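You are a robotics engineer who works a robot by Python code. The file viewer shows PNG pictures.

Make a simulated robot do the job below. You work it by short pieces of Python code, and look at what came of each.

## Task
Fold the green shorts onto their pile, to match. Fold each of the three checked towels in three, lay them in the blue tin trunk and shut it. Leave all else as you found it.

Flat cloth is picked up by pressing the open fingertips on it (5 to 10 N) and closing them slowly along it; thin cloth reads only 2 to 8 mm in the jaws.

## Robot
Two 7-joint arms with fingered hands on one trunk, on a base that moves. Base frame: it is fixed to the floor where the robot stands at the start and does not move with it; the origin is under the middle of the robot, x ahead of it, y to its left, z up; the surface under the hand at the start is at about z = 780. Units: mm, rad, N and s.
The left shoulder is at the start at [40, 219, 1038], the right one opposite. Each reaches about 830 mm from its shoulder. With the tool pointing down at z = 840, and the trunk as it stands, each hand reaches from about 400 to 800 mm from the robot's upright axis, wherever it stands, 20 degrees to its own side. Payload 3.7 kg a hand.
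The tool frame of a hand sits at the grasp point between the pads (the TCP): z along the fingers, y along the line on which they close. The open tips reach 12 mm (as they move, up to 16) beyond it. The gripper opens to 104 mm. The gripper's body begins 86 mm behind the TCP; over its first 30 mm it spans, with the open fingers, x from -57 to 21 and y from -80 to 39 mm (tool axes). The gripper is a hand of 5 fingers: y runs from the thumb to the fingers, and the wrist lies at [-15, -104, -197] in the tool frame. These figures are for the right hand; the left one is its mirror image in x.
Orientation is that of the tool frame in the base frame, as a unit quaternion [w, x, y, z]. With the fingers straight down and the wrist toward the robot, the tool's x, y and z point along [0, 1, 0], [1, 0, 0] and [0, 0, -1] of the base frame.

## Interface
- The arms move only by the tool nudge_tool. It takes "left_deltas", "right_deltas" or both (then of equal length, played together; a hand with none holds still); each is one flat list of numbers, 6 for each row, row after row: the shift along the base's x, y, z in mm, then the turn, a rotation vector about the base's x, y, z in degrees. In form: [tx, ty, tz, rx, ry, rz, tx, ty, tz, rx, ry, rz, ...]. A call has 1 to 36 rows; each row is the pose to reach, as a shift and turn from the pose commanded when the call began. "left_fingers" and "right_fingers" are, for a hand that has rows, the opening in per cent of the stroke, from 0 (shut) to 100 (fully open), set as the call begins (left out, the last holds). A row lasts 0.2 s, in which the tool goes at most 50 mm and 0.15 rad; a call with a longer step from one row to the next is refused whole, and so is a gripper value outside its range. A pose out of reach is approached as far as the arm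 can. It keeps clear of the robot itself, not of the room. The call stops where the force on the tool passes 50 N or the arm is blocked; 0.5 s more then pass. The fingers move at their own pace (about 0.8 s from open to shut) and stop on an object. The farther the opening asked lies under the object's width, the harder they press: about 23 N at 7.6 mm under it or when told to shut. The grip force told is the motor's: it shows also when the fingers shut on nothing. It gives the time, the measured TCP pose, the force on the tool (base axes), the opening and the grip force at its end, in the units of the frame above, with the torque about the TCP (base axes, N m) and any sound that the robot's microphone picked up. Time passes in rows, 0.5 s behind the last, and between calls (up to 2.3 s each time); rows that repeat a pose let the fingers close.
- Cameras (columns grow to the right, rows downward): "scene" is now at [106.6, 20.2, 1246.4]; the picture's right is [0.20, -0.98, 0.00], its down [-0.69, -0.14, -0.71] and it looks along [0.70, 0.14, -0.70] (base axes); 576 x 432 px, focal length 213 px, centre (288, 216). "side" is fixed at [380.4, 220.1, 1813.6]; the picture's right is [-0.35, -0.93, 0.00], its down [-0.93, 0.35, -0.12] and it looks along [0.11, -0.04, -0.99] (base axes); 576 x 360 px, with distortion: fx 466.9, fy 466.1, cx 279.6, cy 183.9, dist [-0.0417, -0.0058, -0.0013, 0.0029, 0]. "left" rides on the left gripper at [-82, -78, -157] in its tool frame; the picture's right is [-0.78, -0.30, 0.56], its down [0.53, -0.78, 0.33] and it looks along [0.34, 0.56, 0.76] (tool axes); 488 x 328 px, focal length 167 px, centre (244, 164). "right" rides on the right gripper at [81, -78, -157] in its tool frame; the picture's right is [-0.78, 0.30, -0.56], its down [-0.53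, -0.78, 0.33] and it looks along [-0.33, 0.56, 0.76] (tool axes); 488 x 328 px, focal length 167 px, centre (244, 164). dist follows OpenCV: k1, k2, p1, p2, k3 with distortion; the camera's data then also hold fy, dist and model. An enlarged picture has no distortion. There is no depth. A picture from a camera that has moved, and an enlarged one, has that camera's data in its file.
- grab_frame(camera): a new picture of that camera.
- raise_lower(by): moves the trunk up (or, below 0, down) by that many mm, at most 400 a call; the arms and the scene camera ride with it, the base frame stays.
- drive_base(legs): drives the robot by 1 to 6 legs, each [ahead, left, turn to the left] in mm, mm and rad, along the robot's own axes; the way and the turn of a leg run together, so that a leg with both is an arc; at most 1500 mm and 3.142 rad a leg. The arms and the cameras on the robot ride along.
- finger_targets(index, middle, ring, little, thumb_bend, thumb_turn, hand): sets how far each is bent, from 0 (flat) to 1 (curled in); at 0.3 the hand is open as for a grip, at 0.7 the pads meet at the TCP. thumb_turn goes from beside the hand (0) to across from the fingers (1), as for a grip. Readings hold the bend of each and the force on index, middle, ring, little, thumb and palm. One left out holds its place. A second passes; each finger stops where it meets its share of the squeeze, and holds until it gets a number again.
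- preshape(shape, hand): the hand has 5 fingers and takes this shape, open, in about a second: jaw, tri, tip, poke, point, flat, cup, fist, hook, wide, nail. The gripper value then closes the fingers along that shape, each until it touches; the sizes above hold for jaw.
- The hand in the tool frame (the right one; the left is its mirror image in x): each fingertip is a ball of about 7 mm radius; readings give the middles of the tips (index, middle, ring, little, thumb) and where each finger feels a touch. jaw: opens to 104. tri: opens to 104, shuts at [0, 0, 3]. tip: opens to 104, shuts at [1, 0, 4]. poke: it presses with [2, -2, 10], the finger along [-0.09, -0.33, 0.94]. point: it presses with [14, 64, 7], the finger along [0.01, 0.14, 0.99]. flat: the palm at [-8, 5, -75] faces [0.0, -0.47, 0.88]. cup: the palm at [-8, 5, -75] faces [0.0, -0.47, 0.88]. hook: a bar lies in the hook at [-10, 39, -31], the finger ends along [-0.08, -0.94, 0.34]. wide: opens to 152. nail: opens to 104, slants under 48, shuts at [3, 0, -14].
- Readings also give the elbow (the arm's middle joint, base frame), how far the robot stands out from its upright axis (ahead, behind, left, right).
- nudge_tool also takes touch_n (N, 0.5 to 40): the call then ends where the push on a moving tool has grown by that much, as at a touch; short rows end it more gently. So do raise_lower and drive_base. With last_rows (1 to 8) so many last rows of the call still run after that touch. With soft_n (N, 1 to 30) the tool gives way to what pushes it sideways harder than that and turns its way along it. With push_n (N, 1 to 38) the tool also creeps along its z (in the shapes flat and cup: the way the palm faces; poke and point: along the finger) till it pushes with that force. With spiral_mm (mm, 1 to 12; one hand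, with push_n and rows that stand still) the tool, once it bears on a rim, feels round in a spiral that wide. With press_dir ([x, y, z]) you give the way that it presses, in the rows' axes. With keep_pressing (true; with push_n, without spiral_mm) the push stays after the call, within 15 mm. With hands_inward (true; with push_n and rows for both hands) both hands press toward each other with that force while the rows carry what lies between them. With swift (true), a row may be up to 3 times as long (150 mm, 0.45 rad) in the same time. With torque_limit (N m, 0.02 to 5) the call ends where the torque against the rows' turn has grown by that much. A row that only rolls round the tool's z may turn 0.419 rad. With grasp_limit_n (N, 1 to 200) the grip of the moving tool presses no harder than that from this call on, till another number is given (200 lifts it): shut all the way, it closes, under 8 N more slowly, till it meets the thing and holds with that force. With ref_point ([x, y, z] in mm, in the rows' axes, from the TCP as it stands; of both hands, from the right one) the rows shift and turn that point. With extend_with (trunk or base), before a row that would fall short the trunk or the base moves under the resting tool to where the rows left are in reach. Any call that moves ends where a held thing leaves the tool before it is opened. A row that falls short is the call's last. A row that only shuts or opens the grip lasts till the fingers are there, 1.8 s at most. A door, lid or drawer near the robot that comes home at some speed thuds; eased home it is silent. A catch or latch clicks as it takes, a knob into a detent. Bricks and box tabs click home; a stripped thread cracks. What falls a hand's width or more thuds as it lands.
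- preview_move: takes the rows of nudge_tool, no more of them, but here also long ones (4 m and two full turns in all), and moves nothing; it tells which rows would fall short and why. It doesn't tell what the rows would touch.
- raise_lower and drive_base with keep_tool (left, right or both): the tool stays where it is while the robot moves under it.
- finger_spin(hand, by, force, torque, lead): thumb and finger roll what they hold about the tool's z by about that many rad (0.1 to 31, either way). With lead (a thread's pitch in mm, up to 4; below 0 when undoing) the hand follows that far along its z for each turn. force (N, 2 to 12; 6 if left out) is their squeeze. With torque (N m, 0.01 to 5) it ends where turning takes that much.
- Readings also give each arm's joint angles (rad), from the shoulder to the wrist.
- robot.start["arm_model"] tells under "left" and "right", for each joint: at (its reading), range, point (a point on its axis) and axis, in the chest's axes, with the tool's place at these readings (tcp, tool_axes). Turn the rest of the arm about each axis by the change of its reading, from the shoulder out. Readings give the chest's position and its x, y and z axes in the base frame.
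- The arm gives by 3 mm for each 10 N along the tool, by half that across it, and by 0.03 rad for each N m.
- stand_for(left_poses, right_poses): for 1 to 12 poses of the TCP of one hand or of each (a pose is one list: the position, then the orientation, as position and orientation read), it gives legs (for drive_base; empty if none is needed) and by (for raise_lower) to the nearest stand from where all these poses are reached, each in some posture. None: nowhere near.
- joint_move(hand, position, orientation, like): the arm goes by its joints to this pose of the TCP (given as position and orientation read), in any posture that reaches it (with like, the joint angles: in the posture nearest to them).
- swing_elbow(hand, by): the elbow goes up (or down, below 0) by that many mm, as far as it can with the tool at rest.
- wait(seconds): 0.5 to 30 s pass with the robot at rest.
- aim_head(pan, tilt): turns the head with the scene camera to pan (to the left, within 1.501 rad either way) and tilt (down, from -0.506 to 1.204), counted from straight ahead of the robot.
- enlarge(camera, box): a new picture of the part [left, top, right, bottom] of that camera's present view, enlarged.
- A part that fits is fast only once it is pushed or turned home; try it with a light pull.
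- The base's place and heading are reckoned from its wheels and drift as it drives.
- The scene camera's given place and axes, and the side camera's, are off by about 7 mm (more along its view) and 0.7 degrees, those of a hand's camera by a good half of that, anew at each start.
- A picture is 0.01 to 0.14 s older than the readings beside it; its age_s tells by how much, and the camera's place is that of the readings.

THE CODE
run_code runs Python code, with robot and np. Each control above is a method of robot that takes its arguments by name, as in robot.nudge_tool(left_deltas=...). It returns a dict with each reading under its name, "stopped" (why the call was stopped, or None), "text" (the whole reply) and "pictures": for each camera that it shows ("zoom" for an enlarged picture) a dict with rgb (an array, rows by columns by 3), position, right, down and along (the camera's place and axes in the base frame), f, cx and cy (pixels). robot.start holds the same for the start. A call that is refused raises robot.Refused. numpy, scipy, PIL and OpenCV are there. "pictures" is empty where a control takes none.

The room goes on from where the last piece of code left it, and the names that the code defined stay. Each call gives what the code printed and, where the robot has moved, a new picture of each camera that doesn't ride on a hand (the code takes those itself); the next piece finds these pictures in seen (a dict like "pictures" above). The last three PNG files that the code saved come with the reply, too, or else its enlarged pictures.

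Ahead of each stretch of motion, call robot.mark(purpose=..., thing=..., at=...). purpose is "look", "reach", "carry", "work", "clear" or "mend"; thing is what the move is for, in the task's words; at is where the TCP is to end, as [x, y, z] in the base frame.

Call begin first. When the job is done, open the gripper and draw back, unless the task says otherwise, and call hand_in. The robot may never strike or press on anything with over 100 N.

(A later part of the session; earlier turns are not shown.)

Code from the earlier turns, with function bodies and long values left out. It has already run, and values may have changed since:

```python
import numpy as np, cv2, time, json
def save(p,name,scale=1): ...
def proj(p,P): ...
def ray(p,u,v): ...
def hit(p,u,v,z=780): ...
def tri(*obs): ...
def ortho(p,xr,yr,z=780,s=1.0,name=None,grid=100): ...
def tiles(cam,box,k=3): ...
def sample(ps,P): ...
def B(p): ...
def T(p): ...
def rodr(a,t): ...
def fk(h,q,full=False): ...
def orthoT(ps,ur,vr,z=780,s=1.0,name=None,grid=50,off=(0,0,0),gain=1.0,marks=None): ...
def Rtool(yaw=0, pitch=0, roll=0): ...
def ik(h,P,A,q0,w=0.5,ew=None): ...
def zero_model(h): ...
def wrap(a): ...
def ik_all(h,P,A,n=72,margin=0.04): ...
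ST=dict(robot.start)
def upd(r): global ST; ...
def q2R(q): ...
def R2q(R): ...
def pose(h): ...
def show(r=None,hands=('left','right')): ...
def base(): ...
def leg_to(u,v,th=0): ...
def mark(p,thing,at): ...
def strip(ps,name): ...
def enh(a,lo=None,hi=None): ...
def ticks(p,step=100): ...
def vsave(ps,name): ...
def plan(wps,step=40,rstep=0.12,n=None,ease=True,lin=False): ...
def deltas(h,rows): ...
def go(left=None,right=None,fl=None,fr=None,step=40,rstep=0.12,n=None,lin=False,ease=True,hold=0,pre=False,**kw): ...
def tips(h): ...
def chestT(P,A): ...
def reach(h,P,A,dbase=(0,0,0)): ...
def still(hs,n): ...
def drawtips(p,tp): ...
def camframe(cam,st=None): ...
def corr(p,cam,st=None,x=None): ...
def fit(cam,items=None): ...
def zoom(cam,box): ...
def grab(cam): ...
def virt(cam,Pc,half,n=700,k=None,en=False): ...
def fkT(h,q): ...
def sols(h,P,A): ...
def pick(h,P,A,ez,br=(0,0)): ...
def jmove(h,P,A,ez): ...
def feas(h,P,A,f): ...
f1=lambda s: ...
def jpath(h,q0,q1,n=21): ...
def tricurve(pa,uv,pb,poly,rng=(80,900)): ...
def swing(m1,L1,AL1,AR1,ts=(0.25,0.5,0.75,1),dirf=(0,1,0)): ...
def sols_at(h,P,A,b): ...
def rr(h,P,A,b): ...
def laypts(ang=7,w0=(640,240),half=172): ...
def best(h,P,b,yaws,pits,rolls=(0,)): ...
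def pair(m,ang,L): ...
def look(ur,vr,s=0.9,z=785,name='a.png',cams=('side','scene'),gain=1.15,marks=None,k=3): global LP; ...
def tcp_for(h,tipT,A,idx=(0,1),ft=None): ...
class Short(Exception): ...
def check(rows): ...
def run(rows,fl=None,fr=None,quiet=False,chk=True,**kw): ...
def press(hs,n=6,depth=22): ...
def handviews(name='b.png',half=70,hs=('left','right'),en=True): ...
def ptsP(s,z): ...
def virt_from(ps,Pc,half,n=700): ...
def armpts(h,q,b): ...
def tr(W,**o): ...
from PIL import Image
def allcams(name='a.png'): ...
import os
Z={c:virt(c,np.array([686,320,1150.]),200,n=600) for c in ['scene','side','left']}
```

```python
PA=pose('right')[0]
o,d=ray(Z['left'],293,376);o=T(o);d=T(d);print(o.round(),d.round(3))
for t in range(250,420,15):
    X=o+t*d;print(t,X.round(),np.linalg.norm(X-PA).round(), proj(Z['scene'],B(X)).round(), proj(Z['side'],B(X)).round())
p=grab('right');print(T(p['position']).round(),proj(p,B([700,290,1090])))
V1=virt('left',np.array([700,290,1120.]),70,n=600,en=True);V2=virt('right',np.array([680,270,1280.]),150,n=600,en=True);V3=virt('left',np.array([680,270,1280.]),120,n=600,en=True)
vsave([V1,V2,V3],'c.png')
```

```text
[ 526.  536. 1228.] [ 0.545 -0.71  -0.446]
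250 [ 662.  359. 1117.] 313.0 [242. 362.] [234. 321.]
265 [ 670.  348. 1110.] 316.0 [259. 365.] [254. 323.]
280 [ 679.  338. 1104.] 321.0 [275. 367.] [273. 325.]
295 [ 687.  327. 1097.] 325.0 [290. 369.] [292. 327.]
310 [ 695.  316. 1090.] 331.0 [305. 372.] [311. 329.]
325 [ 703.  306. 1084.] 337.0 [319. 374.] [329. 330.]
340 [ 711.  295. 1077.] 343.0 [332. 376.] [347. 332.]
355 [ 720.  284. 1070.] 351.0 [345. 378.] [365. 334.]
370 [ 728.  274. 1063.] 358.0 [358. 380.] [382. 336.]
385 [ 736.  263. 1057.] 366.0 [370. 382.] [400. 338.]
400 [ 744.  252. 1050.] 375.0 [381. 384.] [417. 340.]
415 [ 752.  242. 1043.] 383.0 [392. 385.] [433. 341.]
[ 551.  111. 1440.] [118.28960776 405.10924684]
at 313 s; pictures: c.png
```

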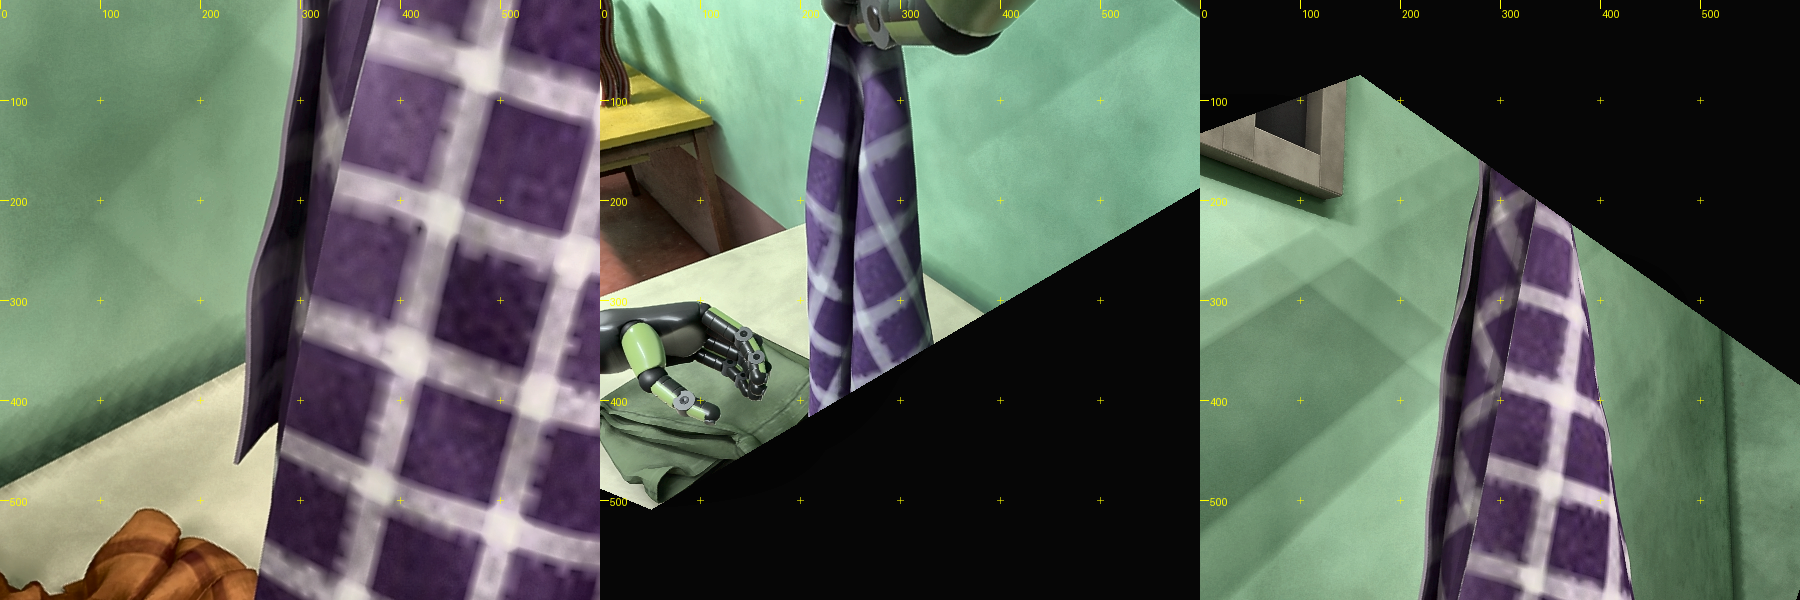

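```python
mark('reach','free corner of the purple towel',(712,300,1105))
Zl0=virt('left',np.array([700,305,1110.]),70,n=600,en=True)
go(left=[((708,372,1108),Rtool(12,0,-72))])
Zl1=virt('left',np.array([700,305,1110.]),70,n=600,en=True)
Zs=virt('scene',np.array([700,305,1110.]),100,n=600,en=True)
vsave([Zl0,drawtips(Zl1,tips('left')),Zs],'c.png')
print(tips('left').round())
```

```text
left T [ 706.2  370.2 1106.7] z [ 0.2  -0.93 -0.3 ] y [0.98 0.21 0.  ] F [ 0.1  0.7 -0.6] w 34.3 gf 0.1 ff [0.0, 0.0, 0.1, 0.1, 0.1, 0.0] el [ 397.  763. 1069.] q [ 1.17  0.82 -1.03  1.94  0.84 -0.64  1.92]
[[ 731.  370. 1111.]
 [ 729.  375. 1095.]
 [ 729.  383. 1080.]
 [ 728.  399. 1071.]
 [ 684.  363. 1106.]]
at 315 s; pictures: scene, side, c.png
```

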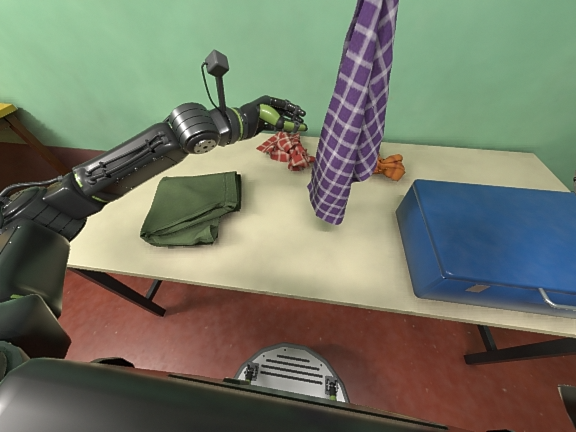

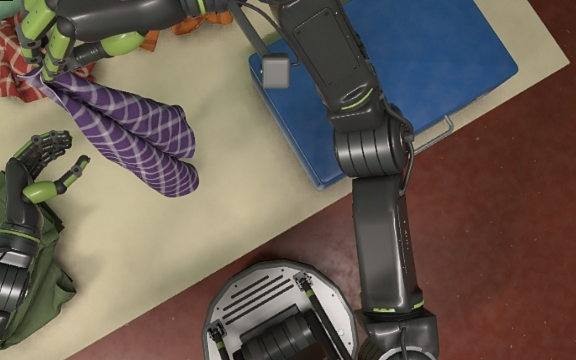

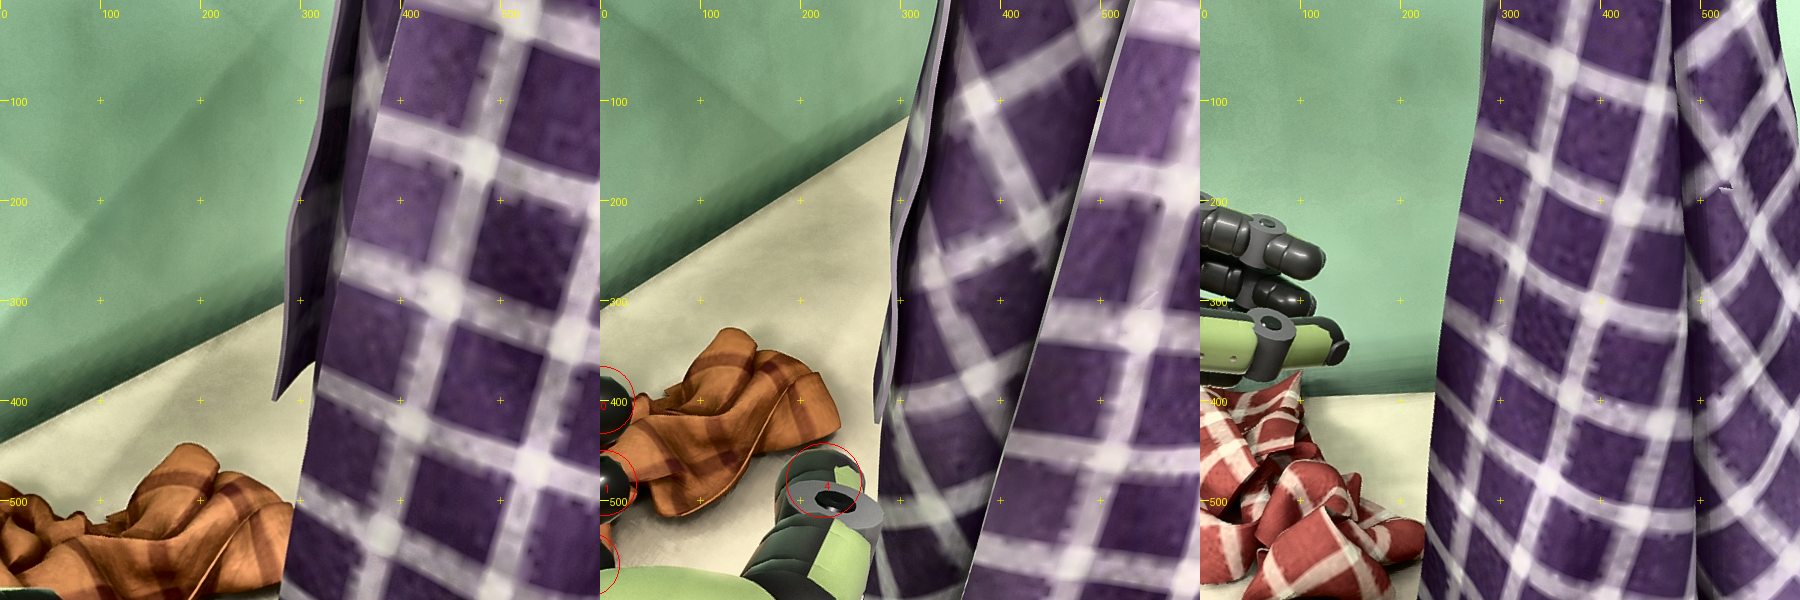

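```python
W={'a':Zl0,'b':Zl1}
Bc=tr(W,a=(274,401),b=(277,423))
print(T(Zl1['position']).round())
# D edge
for uv in [(500,100),(445,300),(395,480)]:
    print('D',tricurve(Zl1,uv,Zl0,[(398,0),(345,250),(315,370),(280,600)]))
for uv in [(340,10),(325,130),(297,240),(290,340)]:
    print('B',tricurve(Zl1,uv,Zl0,[(336,0),(318,110),(290,215),(286,300),(274,401)]))
# inner roll cross points
print(tr(W,a=(480,162),b=(552,185)),tr(W,a=(445,292),b=(541,333)))
V=virt('left',np.array([700,305,1100.]),35,n=800,en=True);vsave([V],'c.png')
```

```text
[ 690.  331. 1096.] [1.6, 1.6] from hand 327.0
[ 602.  479. 1228.]
D (array([ 638.3,  364.4, 1187.1]), np.float64(2.4))
D (array([ 641.8,  368. , 1159.4]), np.float64(2.7))
D (array([ 644.4,  375.4, 1132. ]), np.float64(0.4))
B (array([ 691. ,  305.2, 1178.3]), np.float64(1.3))
B (array([ 689.3,  313.8, 1156.8]), np.float64(0.8))
B (array([ 694.5,  316.1, 1132.1]), np.float64(0.5))
B (array([ 695. ,  318.4, 1108.1]), np.float64(0.4))
[ 639.  331. 1161.] [1.3, 1.3] from hand 263.0
[ 634.  349. 1144.] [2.2, 2.2] from hand 285.0
[ 639.42577214  330.66149144 1161.2       ] [ 633.85809498  349.16151769 1144.        ]
at 315 s; pictures: c.png
```

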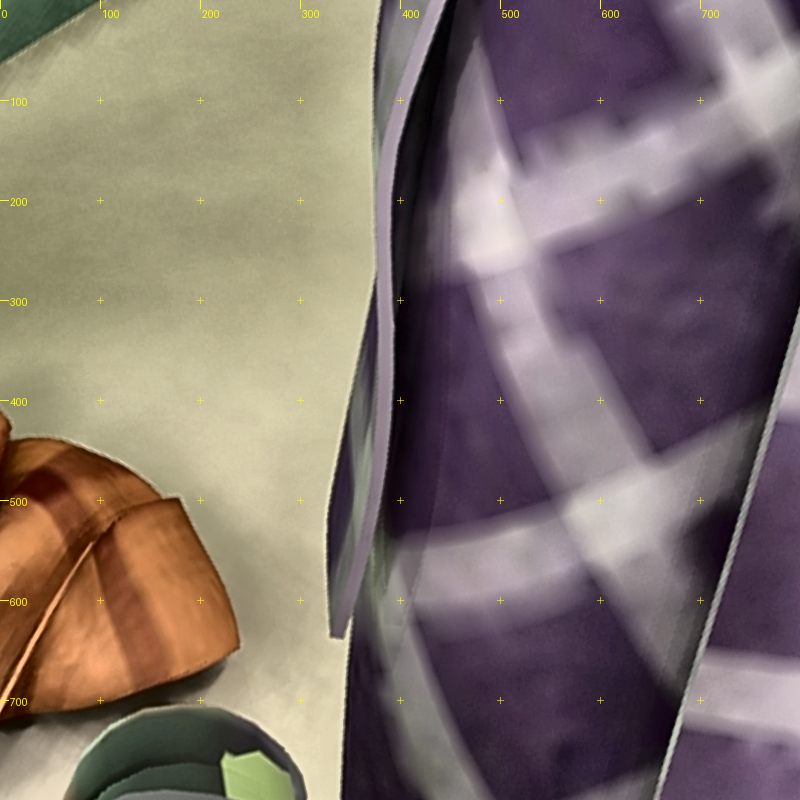

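```python
AL=Rtool(26,0,-72)
print(go(left=[((699,349,1103),AL),((718,309,1101),AL)],step=25,pre=True) is None)
go(left=[((699,349,1103),AL),((718,309,1101),AL)],step=25)
Zl2=virt('left',np.array([705,305,1105.]),45,n=800,en=True)
Zs=virt('scene',np.array([705,305,1105.]),80,n=800,en=True)
vsave([drawtips(Zl2,tips('left')),drawtips(Zs,tips('left'))],'c.png')
print(tips('left').round())
```

```text
6 rows: every row is in reach
left fingertips at the last pose, as now bent (base frame): [[680.0, 437.0, 1106.0], [676.0, 441.0, 1089.0], [671.0, 448.0, 1075.0], [664.0, 463.0, 1065.0], [639.0, 411.0, 1100.0]]
False
left T [ 720.3  311.6 1100. ] z [ 0.41 -0.86 -0.31] y [ 0.9   0.44 -0.  ] F [-1.1  0.9  0.4] w 34.3 gf 0.0 ff [0.0, 0.1, 0.0, 0.0, 0.0, 0.0] el [ 443.  692. 1036.] q [ 1.12  0.53 -1.02  1.97  0.35 -1.05  2.26]
[[ 745.  317. 1104.]
 [ 741.  322. 1088.]
 [ 739.  330. 1073.]
 [ 734.  345. 1064.]
 [ 700.  299. 1099.]]
at 318 s; pictures: scene, side, c.png
```

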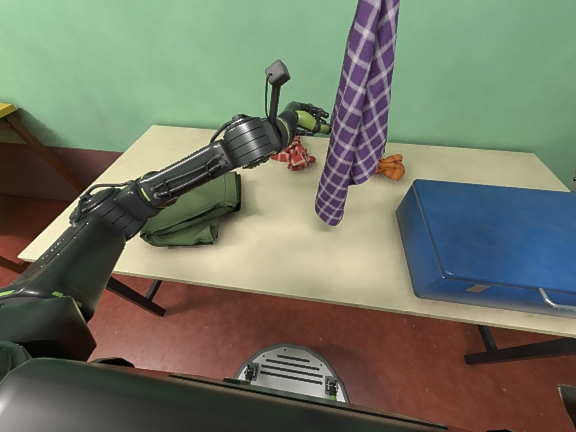

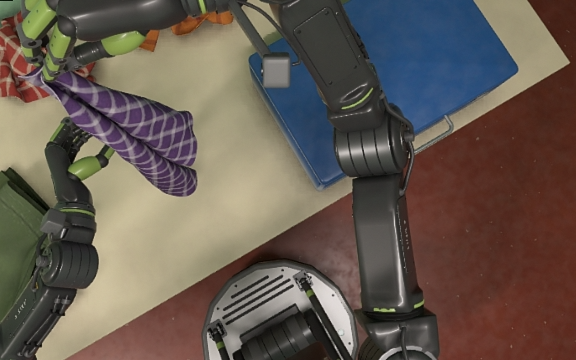

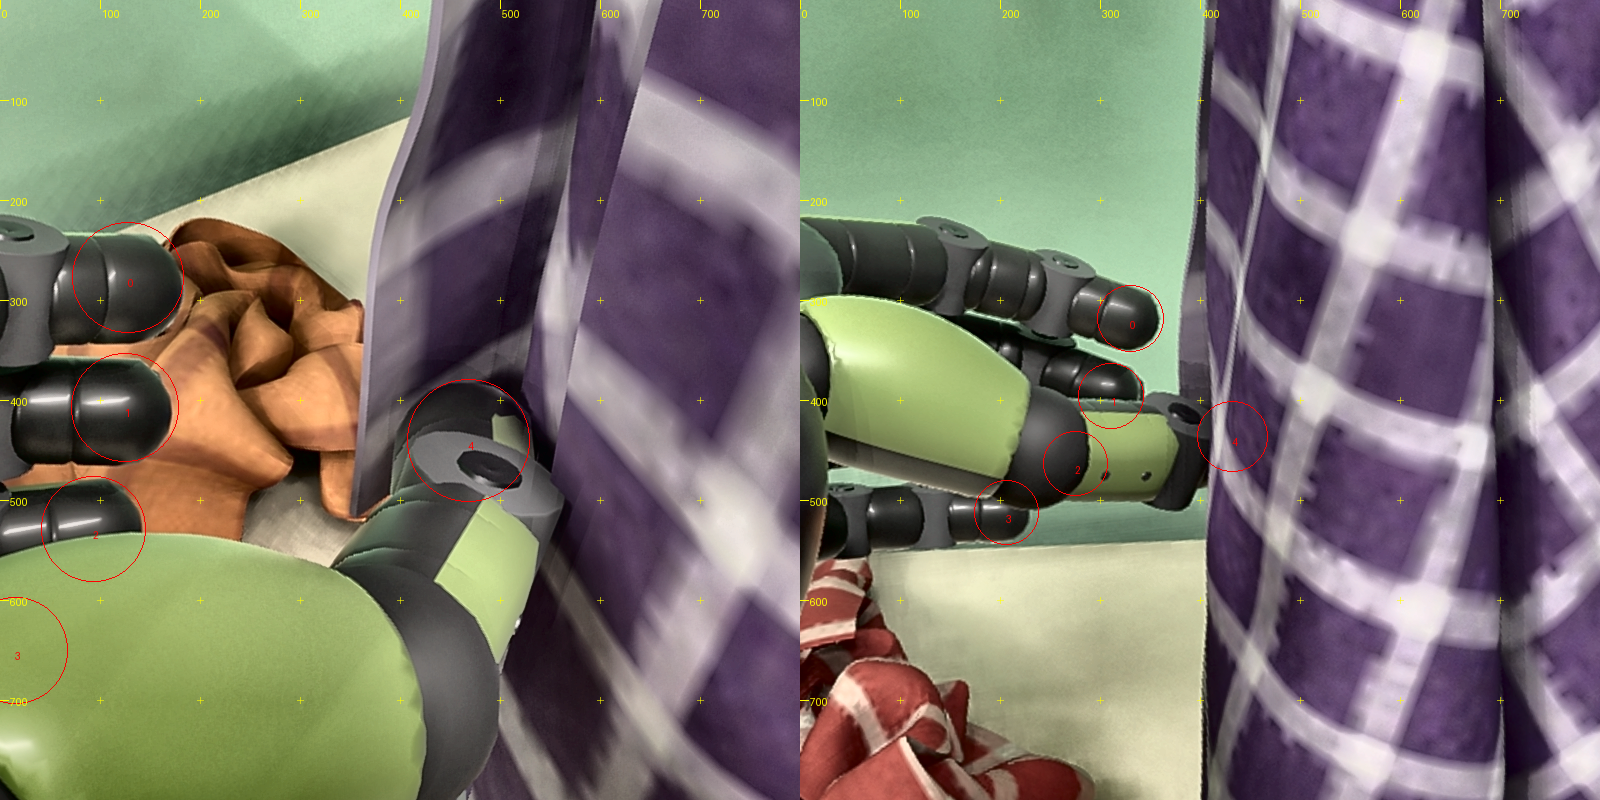

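```python
for uv in [(354,515),(368,320),(385,210),(430,90)]:
    print(tricurve(Zl2,uv,Zs,[(403,0),(395,200),(381,320),(378,400),(376,500)]))
P,A=pose('left')
X=tricurve(Zl2,(354,515),Zs,[(403,0),(395,200),(381,320),(378,400),(376,500)])[0];print(A.T@(X-P))
X=tricurve(Zl2,(368,320),Zs,[(403,0),(395,200),(381,320),(378,400),(376,500)])[0];print(A.T@(X-P))
```

```text
(array([ 708.2,  309.4, 1087.1]), np.float64(0.9))
(array([ 705.5,  308.9, 1117.8]), np.float64(0.6))
(array([ 703.8,  307.8, 1132.2]), np.float64(0.9))
(array([ 698.1,  306.8, 1148. ]), np.float64(0.5))
[ 13.32861188 -11.76247157   0.9461032 ]
[-15.58553507 -14.55032663  -9.36068923]
at 318 s; pictures: none, as the robot has not moved
```

```python
go(left=[((729,303,1100),AL)],step=25,quiet=True)
Zl3=virt('left',np.array([712,298,1105.]),45,n=600,en=True)
t3=tips('left')
mark('reach','free corner of the purple towel',(729,303,1100))
run(still(['left'],2),fl=0,chk=False)
Zl4=virt('left',np.array([722,298,1105.]),45,n=600,en=True)
Zs=virt('scene',np.array([715,300,1105.]),80,n=600,en=True)
vsave([drawtips(Zl3,t3),Zl4,Zs],'c.png')
```

```text
left T [ 729.2  303.1 1099.7] z [ 0.42 -0.85 -0.31] y [0.9  0.44 0.  ] F [-0.4  0.4 -0.1] w 0.0 gf 8.2 ff [0.0, 0.1, 0.1, 0.0, 0.0, 0.0] el [ 446.  681. 1033.] q [ 1.13  0.49 -1.03  1.93  0.32 -1.05  2.26]
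at 324 s; pictures: scene, side, c.png
```

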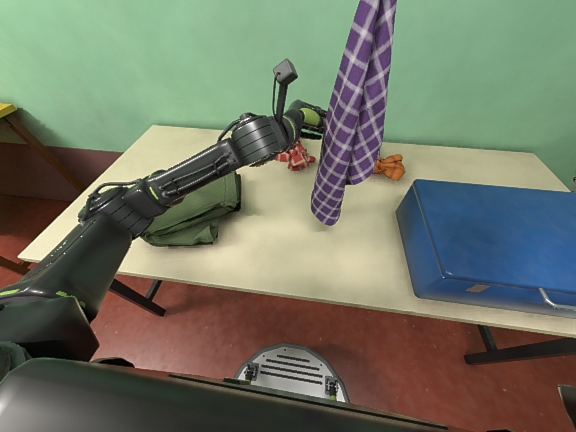

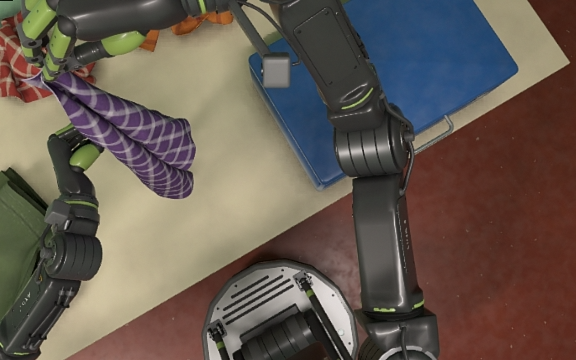

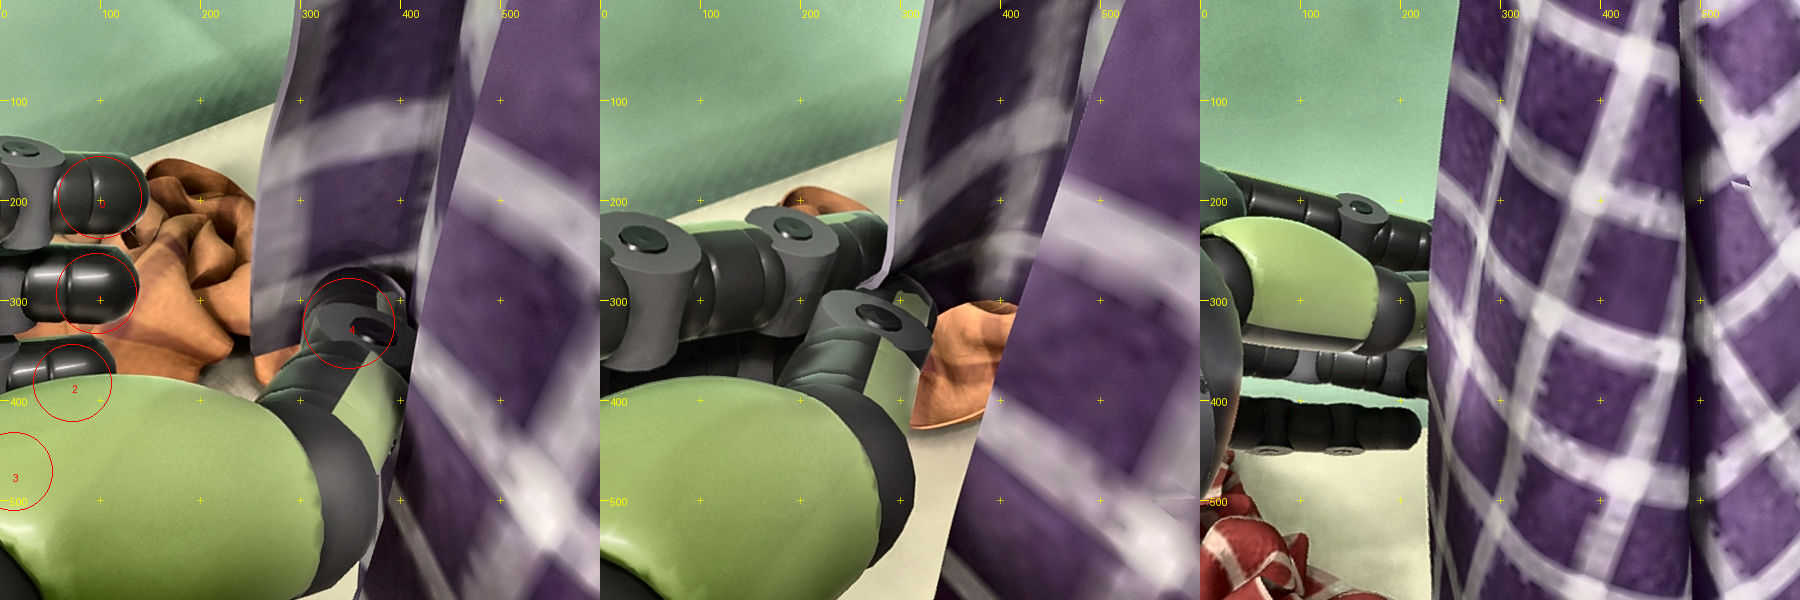

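```python
print(base(), ST['chest position'])
for (u,z) in [(830,1350),(880,1290),(750,1170),(620,1070),(470,960),(580,925),(672,805)]:
    print('---',u,z)
    s=''
    for yaw in (90,110):
        for pitch in (-15,15):
            for roll in (-45,-20,0,20):
                r=reach('right',(u,165,z),Rtool(yaw,pitch,roll))
                if r: s+=f'[{yaw},{pitch},{roll}:{r}] '
    print('R',s)
    s=''
    for yaw in (0,):
        for pitch in (-20,0,20,45):
            for roll in (-30,0):
                r=reach('left',(u,487,z),Rtool(yaw,pitch,roll))
                if r: s+=f'[{yaw},{pitch},{roll}:{r}] '
    print('L',s)
show()
```

```text
(array([142. , 325.6]), -0.001, 1149.0) [89.2, 347.3, 1149.0]
--- 830 1350
R 
L [0,20,-30:(57, 1236, 1385)] [0,20,0:(55, 1275, 1379)] [0,45,-30:(37, 1130, 1391)] [0,45,0:(34, 1147, 1408)] 
--- 880 1290
R 
L [0,20,-30:(57, 1217, 1344)] [0,20,0:(57, 1260, 1334)] [0,45,-30:(36, 1099, 1366)] [0,45,0:(35, 1115, 1375)] 
--- 750 1170
R [90,-15,-45:(33, 1066, 1378)] [90,-15,-20:(24, 1169, 1360)] [90,15,-45:(31, 1055, 1372)] [90,15,-20:(30, 1129, 1339)] [110,-15,-45:(31, 1078, 1350)] [110,-15,-20:(26, 1191, 1344)] [110,15,-45:(26, 1100, 1336)] 
L [0,-20,-30:(39, 1163, 1338)] [0,-20,0:(30, 1219, 1339)] [0,0,-30:(35, 1083, 1379)] [0,0,0:(24, 1130, 1388)] [0,20,-30:(41, 1021, 1364)] [0,20,0:(36, 1045, 1391)] [0,45,-30:(37, 947, 1344)] [0,45,0:(36, 960, 1363)] 
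--- 620 1070
R [90,-15,-45:(29, 969, 1378)] [90,-15,-20:(25, 1065, 1361)] [90,-15,0:(20, 1116, 1354)] [90,-15,20:(13, 1163, 1304)] [90,15,-45:(29, 927, 1349)] [90,15,-20:(25, 978, 1366)] [90,15,0:(23, 1018, 1355)] [90,15,20:(17, 1055, 1319)] [110,-15,-45:(28, 967, 1361)] [110,-15,-20:(26, 1059, 1358)] [110,-15,0:(17, 1133, 1347)] [110,-15,20:(10, 1208, 1301)] [110,15,-45:(27, 951, 1359)] [110,15,-20:(21, 1015, 1354)] [110,15,0:(15, 1068, 1321)] [110,15,20:(9, 1132, 1215)] 
L [0,-20,-30:(27, 1027, 1352)] [0,-20,0:(19, 1152, 1381)] [0,0,-30:(29, 971, 1376)] [0,0,0:(23, 1096, 1380)] [0,20,-30:(34, 907, 1385)] [0,20,0:(26, 1004, 1374)] 
--- 470 960
R [90,-15,0:(23, 995, 1351)] [90,-15,20:(20, 1015, 1309)] [90,15,-20:(23, 869, 1344)] [90,15,0:(22, 891, 1349)] [90,15,20:(21, 919, 1311)] [110,-15,-20:(25, 951, 1376)] [110,-15,0:(23, 997, 1347)] [110,-15,20:(17, 1048, 1316)] [110,15,-45:(29, 850, 1351)] [110,15,-20:(22, 889, 1348)] [110,15,0:(19, 933, 1237)] [110,15,20:(15, 964, 1218)] 
L [0,-20,-30:(25, 918, 1368)] [0,-20,0:(19, 1069, 1358)] 
--- 580 925
R [90,-15,-45:(33, 845, 1301)] [90,-15,-20:(25, 920, 1320)] [90,-15,0:(21, 971, 1290)] [90,-15,20:(17, 1028, 1267)] [90,15,-45:(34, 846, 1313)] [90,15,-20:(27, 876, 1312)] [90,15,0:(23, 908, 1282)] [90,15,20:(21, 941, 1251)] [110,-15,-45:(32, 851, 1324)] [110,-15,-20:(25, 928, 1318)] [110,-15,0:(18, 1003, 1298)] [110,-15,20:(16, 1055, 1268)] [110,15,-45:(27, 865, 1303)] [110,15,-20:(19, 912, 1193)] [110,15,0:(20, 950, 1266)] [110,15,20:(17, 1006, 1233)] 
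L [0,-20,-30:(27, 900, 1310)] [0,-20,0:(19, 1001, 1315)] [0,0,-30:(32, 855, 1310)] [0,0,0:(22, 923, 1297)] [0,20,-30:(32, 834, 1276)] [0,20,0:(31, 838, 1260)] [0,45,-30:(29, 843, 1135)] [0,45,0:(30, 839, 1166)] 
--- 672 805
R [90,-15,-45:(32, 842, 1183)] [90,-15,-20:(33, 879, 1216)] [90,-15,0:(30, 925, 1203)] [90,-15,20:(50, 1003, 1131)] [90,15,-45:(35, 851, 1165)] [90,15,-20:(29, 883, 1143)] [90,15,0:(37, 921, 1155)] [90,15,20:(43, 986, 1097)] [110,-15,-45:(32, 849, 1178)] [110,-15,-20:(34, 889, 1213)] [110,-15,0:(26, 942, 1193)] [110,-15,20:(58, 1035, 1107)] [110,15,-45:(31, 879, 1145)] [110,15,-20:(26, 919, 1104)] [110,15,0:(33, 974, 1118)] 
L [0,-20,-30:(38, 891, 1188)] [0,-20,0:(33, 898, 1221)] [0,0,-30:(33, 854, 1179)] [0,0,0:(32, 860, 1211)] [0,20,-30:(32, 835, 1148)] [0,20,0:(32, 837, 1177)] [0,45,-30:(31, 833, 1075)] [0,45,0:(32, 833, 1101)] 
left T [ 729.2  303.1 1099.7] z [ 0.42 -0.85 -0.31] y [0.9  0.44 0.  ] F [-0.4  0.4 -0.1] w 0.0 gf 8.2 ff [0.0, 0.1, 0.1, 0.0, 0.0, 0.0] el [ 446.  681. 1033.] q [ 1.13  0.49 -1.03  1.93  0.32 -1.05  2.26]
right T [ 662.   263.  1415.5] z [ 0.14  0.81 -0.57] y [0.09 0.56 0.82] F [ 0.4  0.3 -0.8] w 0.1 gf 23.4 ff [0.1, 0.1, 0.0, 0.1, 0.0, 0.1] el [ 474.  -14. 1205.] q [ 1.7   0.42 -0.53  1.09  2.07 -1.23 -0.51]
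at 324 s; pictures: none, as the robot has not moved
```

```python
for (u,z) in [(790,1345),(860,1285),(750,1170)]:
    print('---',u,z)
    s=''
    for yaw in (60,75,90):
        for pitch in (15,30,50):
            for roll in (-65,-45,-20):
                A=Rtool(yaw,pitch,roll);r=reach('right',(u,165,z),A)
                w=np.array([u,165,z])+A@np.array([-15,-104,-197]);dw=np.linalg.norm(w-np.array([182,107,1149]))
                if r: s+=f'[{yaw},{pitch},{roll}:{r} {dw:.0f}] '
    print('R',s)
```

```text
--- 790 1345
R [60,15,-65:(42, 1149, 1403) 495] [60,15,-45:(40, 1207, 1404) 547] [60,15,-20:(54, 1313, 1352) 612] [60,30,-65:(44, 1137, 1408) 502] [60,30,-45:(50, 1180, 1406) 540] [60,30,-20:(52, 1239, 1377) 589] [60,50,-65:(54, 1133, 1390) 533] [60,50,-45:(53, 1152, 1382) 549] [60,50,-20:(51, 1174, 1371) 570] [75,15,-65:(43, 1158, 1409) 517] [75,15,-45:(53, 1226, 1396) 571] [75,30,-65:(53, 1158, 1399) 539] [75,30,-45:(51, 1212, 1379) 578] [75,50,-65:(50, 1181, 1348) 583] [75,50,-45:(50, 1213, 1328) 600] [90,15,-65:(56, 1180, 1398) 551] [90,15,-45:(51, 1272, 1357) 605] [90,30,-65:(50, 1201, 1361) 584] 
--- 860 1285
R [60,15,-65:(36, 1122, 1366) 527] [60,15,-45:(49, 1191, 1360) 575] [60,30,-65:(42, 1117, 1364) 538] [60,30,-45:(52, 1169, 1355) 573] [60,50,-65:(51, 1135, 1327) 575] [60,50,-45:(51, 1162, 1312) 590] [60,50,-20:(50, 1212, 1274) 611] [75,15,-65:(41, 1139, 1364) 550] [75,15,-45:(53, 1229, 1334) 601] [75,30,-65:(50, 1154, 1336) 576] [75,30,-45:(51, 1250, 1287) 613] [90,15,-65:(51, 1179, 1333) 587] 
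--- 750 1170
R [60,15,-65:(39, 977, 1354) 384] [60,15,-45:(41, 1024, 1363) 428] [60,15,-20:(36, 1075, 1381) 493] [60,30,-65:(40, 969, 1362) 399] [60,30,-45:(39, 1003, 1354) 432] [60,30,-20:(36, 1040, 1375) 480] [60,50,-65:(33, 970, 1340) 446] [60,50,-45:(42, 984, 1348) 460] [60,50,-20:(44, 998, 1349) 481] [75,15,-65:(41, 986, 1367) 409] [75,15,-45:(35, 1035, 1383) 456] [75,15,-20:(34, 1096, 1369) 526] [75,30,-65:(31, 986, 1354) 441] [75,30,-45:(36, 1023, 1367) 475] [75,30,-20:(32, 1069, 1354) 526] [75,50,-65:(26, 1002, 1246) 501] [75,50,-45:(34, 1019, 1323) 515] [75,50,-20:(36, 1039, 1311) 536] [90,15,-65:(31, 1002, 1319) 449] [90,15,-45:(31, 1055, 1372) 495] [90,15,-20:(30, 1129, 1339) 564] [90,30,-65:(29, 1014, 1302) 492] [90,30,-45:(32, 1055, 1343) 525] [90,30,-20:(27, 1115, 1312) 574] [90,50,-65:(26, 1051, 1260) 558] [90,50,-45:(24, 1072, 1255) 572] [90,50,-20:(26, 1105, 1245) 592]
at 324 s; pictures: none, as the robot has not moved
```

```python
mark('work','purple towel',(800,165,1340))
ALh=Rtool(0,35,-25);ARh=Rtool(70,25,-55)
wl,wr=swing((800,326,1340),320,ALh,ARh)
# keep the middle high enough while the edge is tilted
for i,dz in enumerate((22,32,20,0)):
    wl[i]=(wl[i][0]+[0,0,dz],wl[i][1]);wr[i]=(wr[i][0]+[0,0,dz],wr[i][1])
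print([ (a[0].round(),b[0].round()) for a,b in zip(wl,wr)])
go(left=wl,right=wr,step=30,pre=True)
go(left=wl,right=wr,step=30)
upd(robot.wait(seconds=1.5))
Z={c:virt(c,np.array([800,326,1090.]),300,n=800) for c in ['scene','side']}
vsave(list(Z.values()),'c.png')
```

```text
[(array([ 751.,  369., 1160.]), array([ 692.,  218., 1440.])), (array([ 770.,  425., 1226.]), array([ 726.,  184., 1435.])), (array([ 786.,  466., 1284.]), array([ 762.,  165., 1395.])), (array([ 800.,  486., 1340.]), array([ 800.,  166., 1340.]))]
13 rows: every row is in reach
left fingertips at the last pose, as now bent (base frame): [[710.0, 606.0, 1342.0], [706.0, 620.0, 1334.0], [702.0, 637.0, 1329.0], [692.0, 655.0, 1333.0], [705.0, 611.0, 1337.0]]
right fingertips at the last pose, as now bent (base frame): [[758.0, 300.0, 1333.0], [768.0, 303.0, 1346.0], [774.0, 297.0, 1362.0], [773.0, 294.0, 1381.0], [762.0, 295.0, 1338.0]]
left T [ 799.3  484.6 1341.3] z [ 0.57 -0.35 -0.74] y [0.82 0.24 0.51] F [ 0.  -2.9 -0.2] w 0.0 gf 23.3 ff [0.0, 0.0, 0.0, 0.0, 0.0, 0.0] el [ 443.  708. 1241.] q [ 1.87  0.58 -1.07  1.36  0.94 -1.21  1.06]
right T [ 798.1  167.3 1339.7] z [ 0.84  0.14 -0.52] y [-0.01  0.97  0.24] F [0.1 2.7 0.2] w 0.1 gf 22.2 ff [0.0, 0.0, 0.0, 0.1, 0.1, 0.1] el [ 457.  -43. 1214.] q [ 1.75  0.53 -0.77  1.11  1.58 -1.16 -1.24]
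at 331 s; pictures: scene, side, c.png
```

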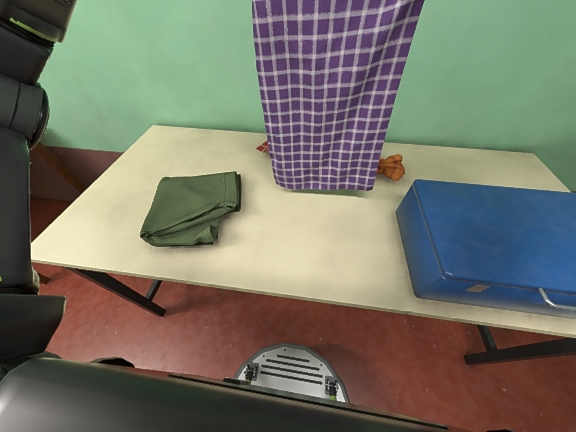

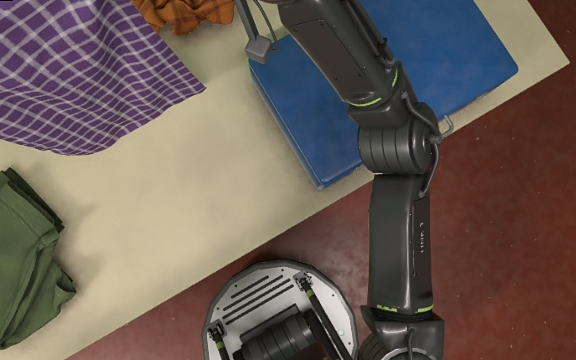

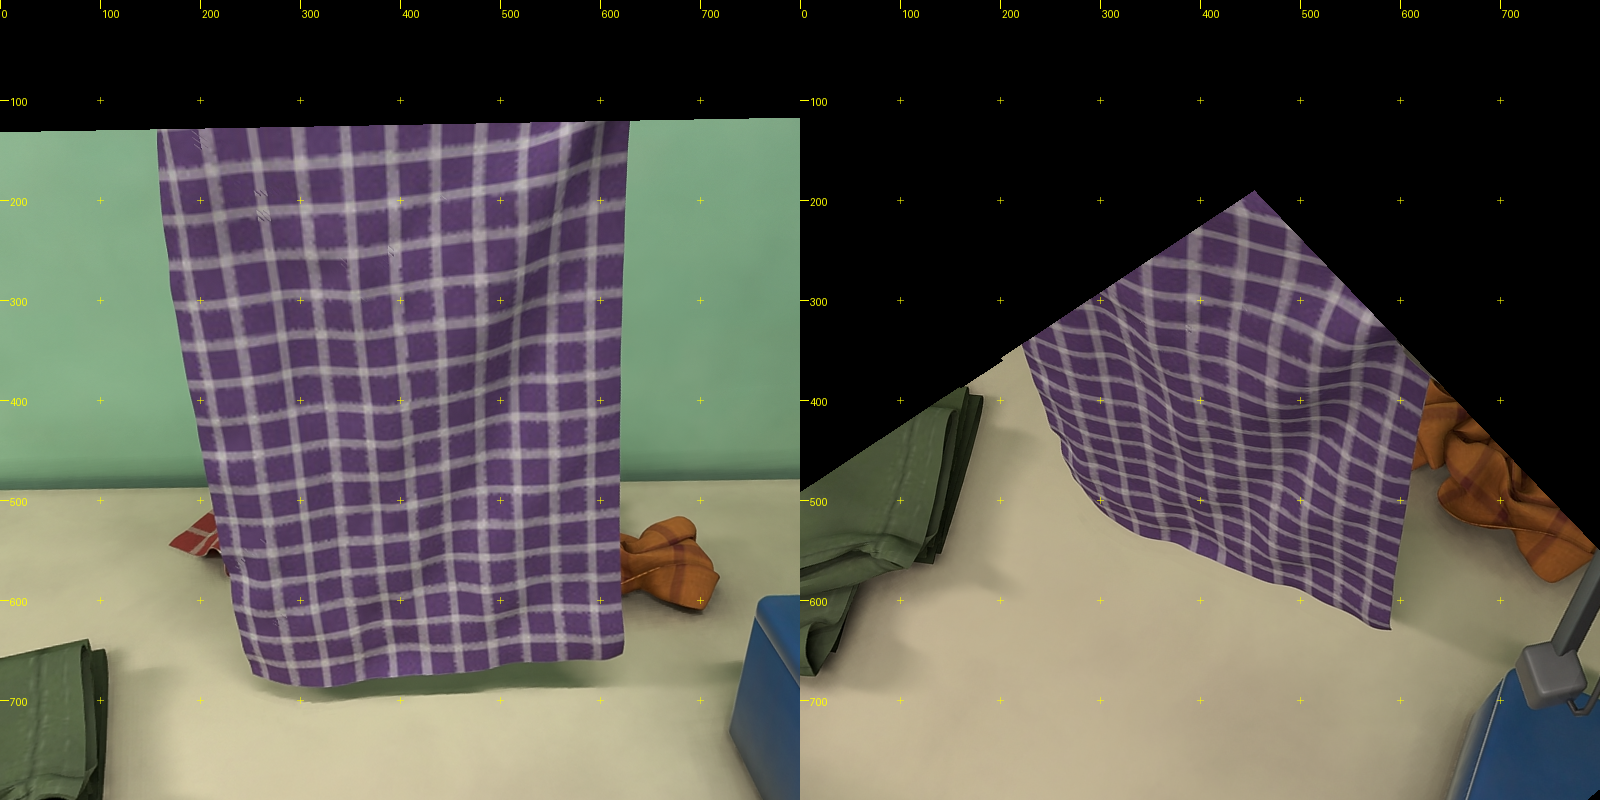

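```python
PA=pose('right')[0]
D_=tr(Z,scene=(624,653),side=(591,629))
for uv in [(253,675),(320,687),(450,673),(560,660)]:
    print(tricurve(Z['scene'],uv,Z['side'],[(255,440),(272,480),(300,515),(345,537),(400,550),(500,588),(560,620),(591,629)],rng=(500,1000)))
vsave([virt(h,pose(h)[0]-[0,0,30],110,n=800,en=True) for h in ('left','right')],'c.png')
```

```text
[778. 134. 861.] [2.8, 2.8] from hand 480.0
(array([802.5, 456.7, 821.2]), np.float64(0.2))
(array([782.4, 395.6, 825.5]), np.float64(0.4))
(array([787.2, 282.8, 834.5]), np.float64(1.2))
(array([779. , 190.2, 854.8]), np.float64(0.8))
at 331 s; pictures: c.png
```

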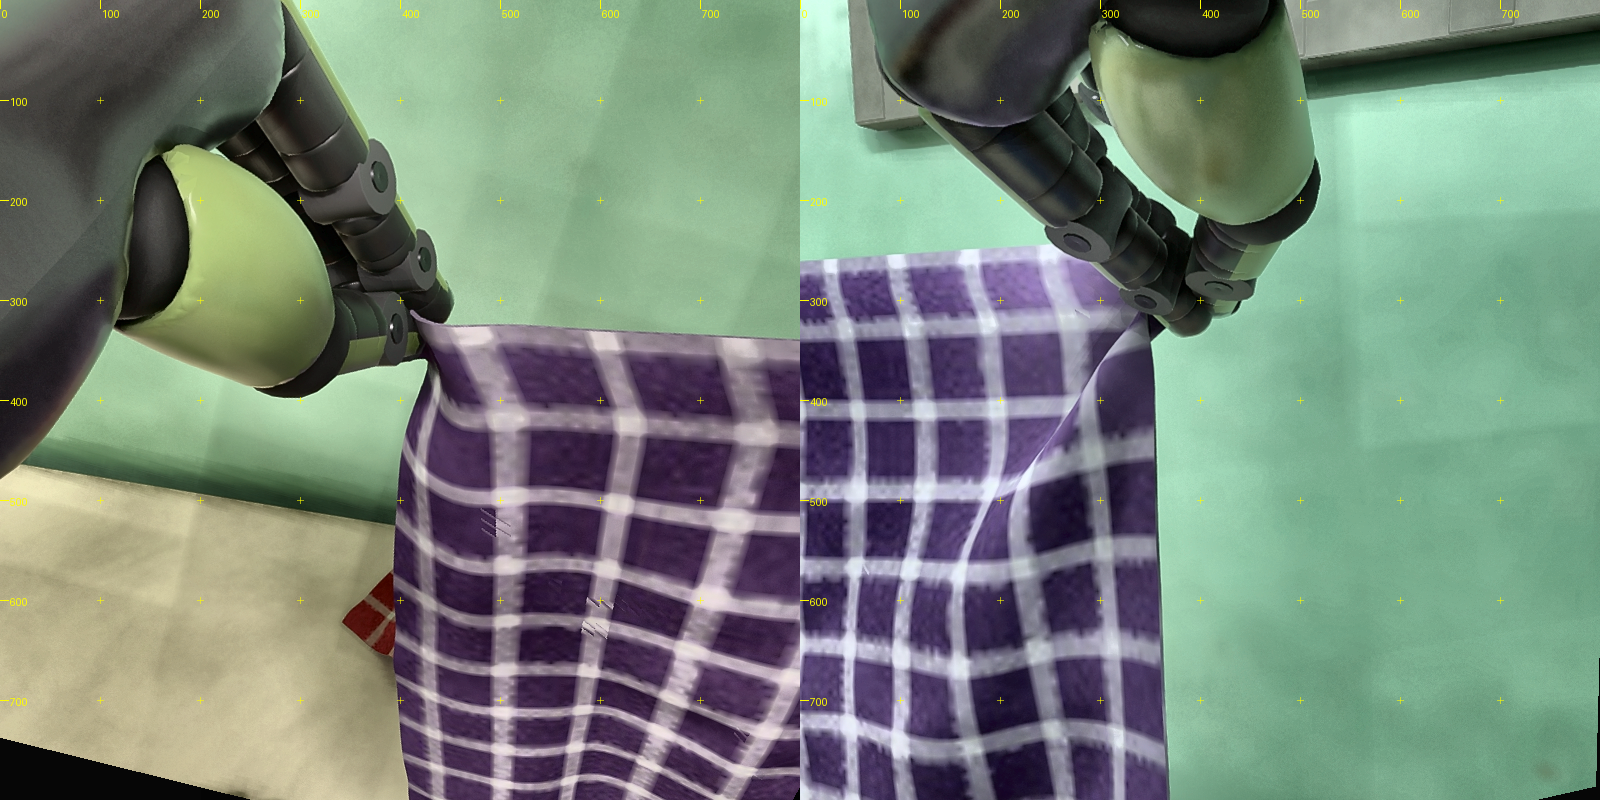

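```python
mark('work','purple towel',(590,163,1095))
vl,vr=479,165
AL1=Rtool(0,35,-20);AR1=Rtool(62,22,-60)
go(left=[((878,vl,1328),AL1)],right=[((878,vr,1292),AR1)],step=18,quiet=True)
wl=[((840,vl,1284),Rtool(0,30,-20)),((700,vl,1205),Rtool(0,15,-20)),((572,vl,1122),Rtool(0,-8,-20))]
wr=[((846,vr,1249),Rtool(66,20,-55)),((714,vr,1173),Rtool(80,12,-40)),((592,vr,1093),Rtool(90,5,-20))]
go(left=wl,right=wr,step=25)
look((440,960),(60,600),s=1.3,name='c.png')
```

```text
left T [ 571.8  480.3 1122.7] z [-0.14 -0.34 -0.93] y [ 0.99 -0.04 -0.13] F [ 0.1 -3.1 -0.4] w 0.0 gf 22.7 ff [0.0, 0.0, 0.1, 0.0, 0.1, 0.0] el [ 379.  795. 1173.] q [ 1.64  0.96 -1.04  2.05  1.56 -1.56  1.21]
right T [ 593.   166.6 1094. ] z [ 0.34  0.08 -0.94] y [-0.03  1.    0.08] F [-0.7  3.1  1.2] w 0.1 gf 22.5 ff [0.0, 0.0, 0.1, 0.1, 0.1, 0.0] el [ 375. -141. 1127.] q [ 1.38  0.96 -0.88  1.92  1.85 -1.34 -0.74]
at 338 s; pictures: scene, side, c.png
```

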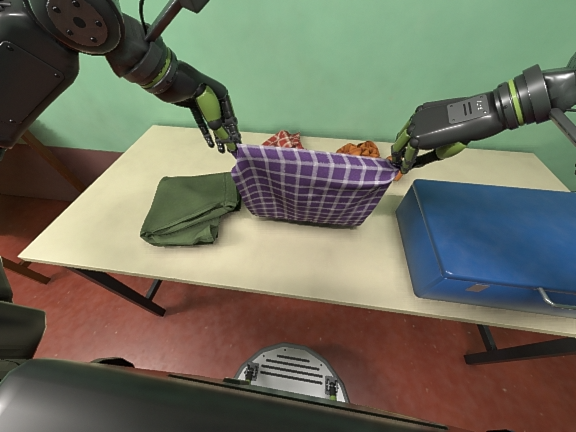

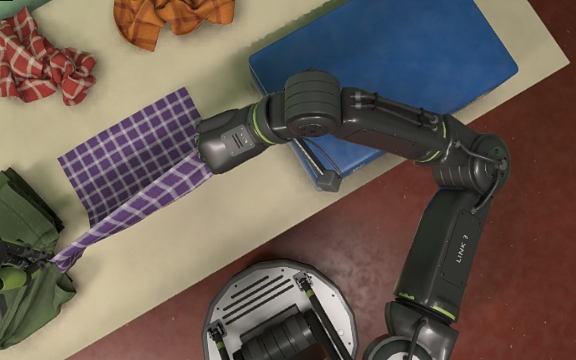

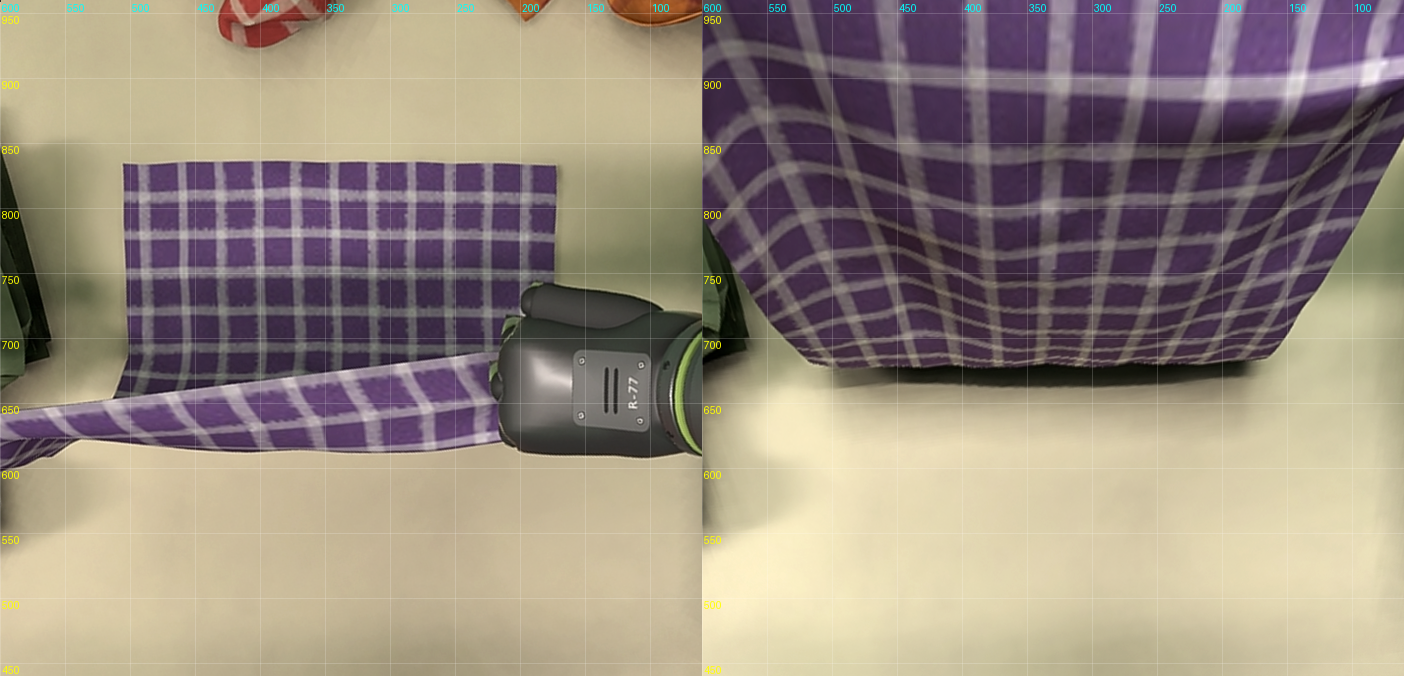

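```python
mark('work','purple towel',(617,185,806))
vl,vr=496,184
wl=[((522,vl-4,1045),Rtool(0,-18,-22)),((494,vl,965),Rtool(0,-25,-22)),((545,vl,932),Rtool(0,-22,-22)),((610,vl,885),Rtool(0,-18,-22)),((648,vl,815),Rtool(0,-15,-22))]
wr=[((530,vr-4,1011),Rtool(92,0,-8)),((494,vr,930),Rtool(95,-3,0)),((534,vr,900),Rtool(97,-4,4)),((586,vr,862),Rtool(98,-5,8)),((617,vr,808),Rtool(100,-5,12))]
go(left=wl,right=wr,step=25,pre=True)
go(left=wl,right=wr,step=25)
look((440,900),(100,600),s=1.5,name='c.png')
```

```text
19 rows: every row is in reach
left fingertips at the last pose, as now bent (base frame): [[557.0, 589.0, 815.0], [552.0, 604.0, 808.0], [550.0, 622.0, 805.0], [552.0, 642.0, 811.0], [551.0, 597.0, 815.0]]
right fingertips at the last pose, as now bent (base frame): [[571.0, 282.0, 805.0], [582.0, 292.0, 797.0], [602.0, 294.0, 801.0], [617.0, 303.0, 809.0], [580.0, 282.0, 805.0]]
left T [647.9 494.8 815.3] z [-0.26 -0.36 -0.9 ] y [ 0.97 -0.1  -0.24] F [-0.   1.1  0.4] w 0.0 gf 22.4 ff [0.0, 0.0, 0.1, 0.1, 0.1, 0.1] el [ 376.  780. 1049.] q [ 1.06  0.88 -1.3   1.69  1.22 -0.94  0.85]
right T [616.9 183.2 807.1] z [-0.19 -0.12 -0.98] y [-0.19  0.98 -0.08] F [ 0.6  0.2 -0.1] w 0.1 gf 22.7 ff [0.1, 0.1, 0.1, 0.0, 0.0, 0.0] el [ 431.  -43. 1026.] q [ 1.09  0.55 -1.2   1.22  1.75 -1.48 -1.13]
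at 343 s; pictures: scene, side, c.png
```

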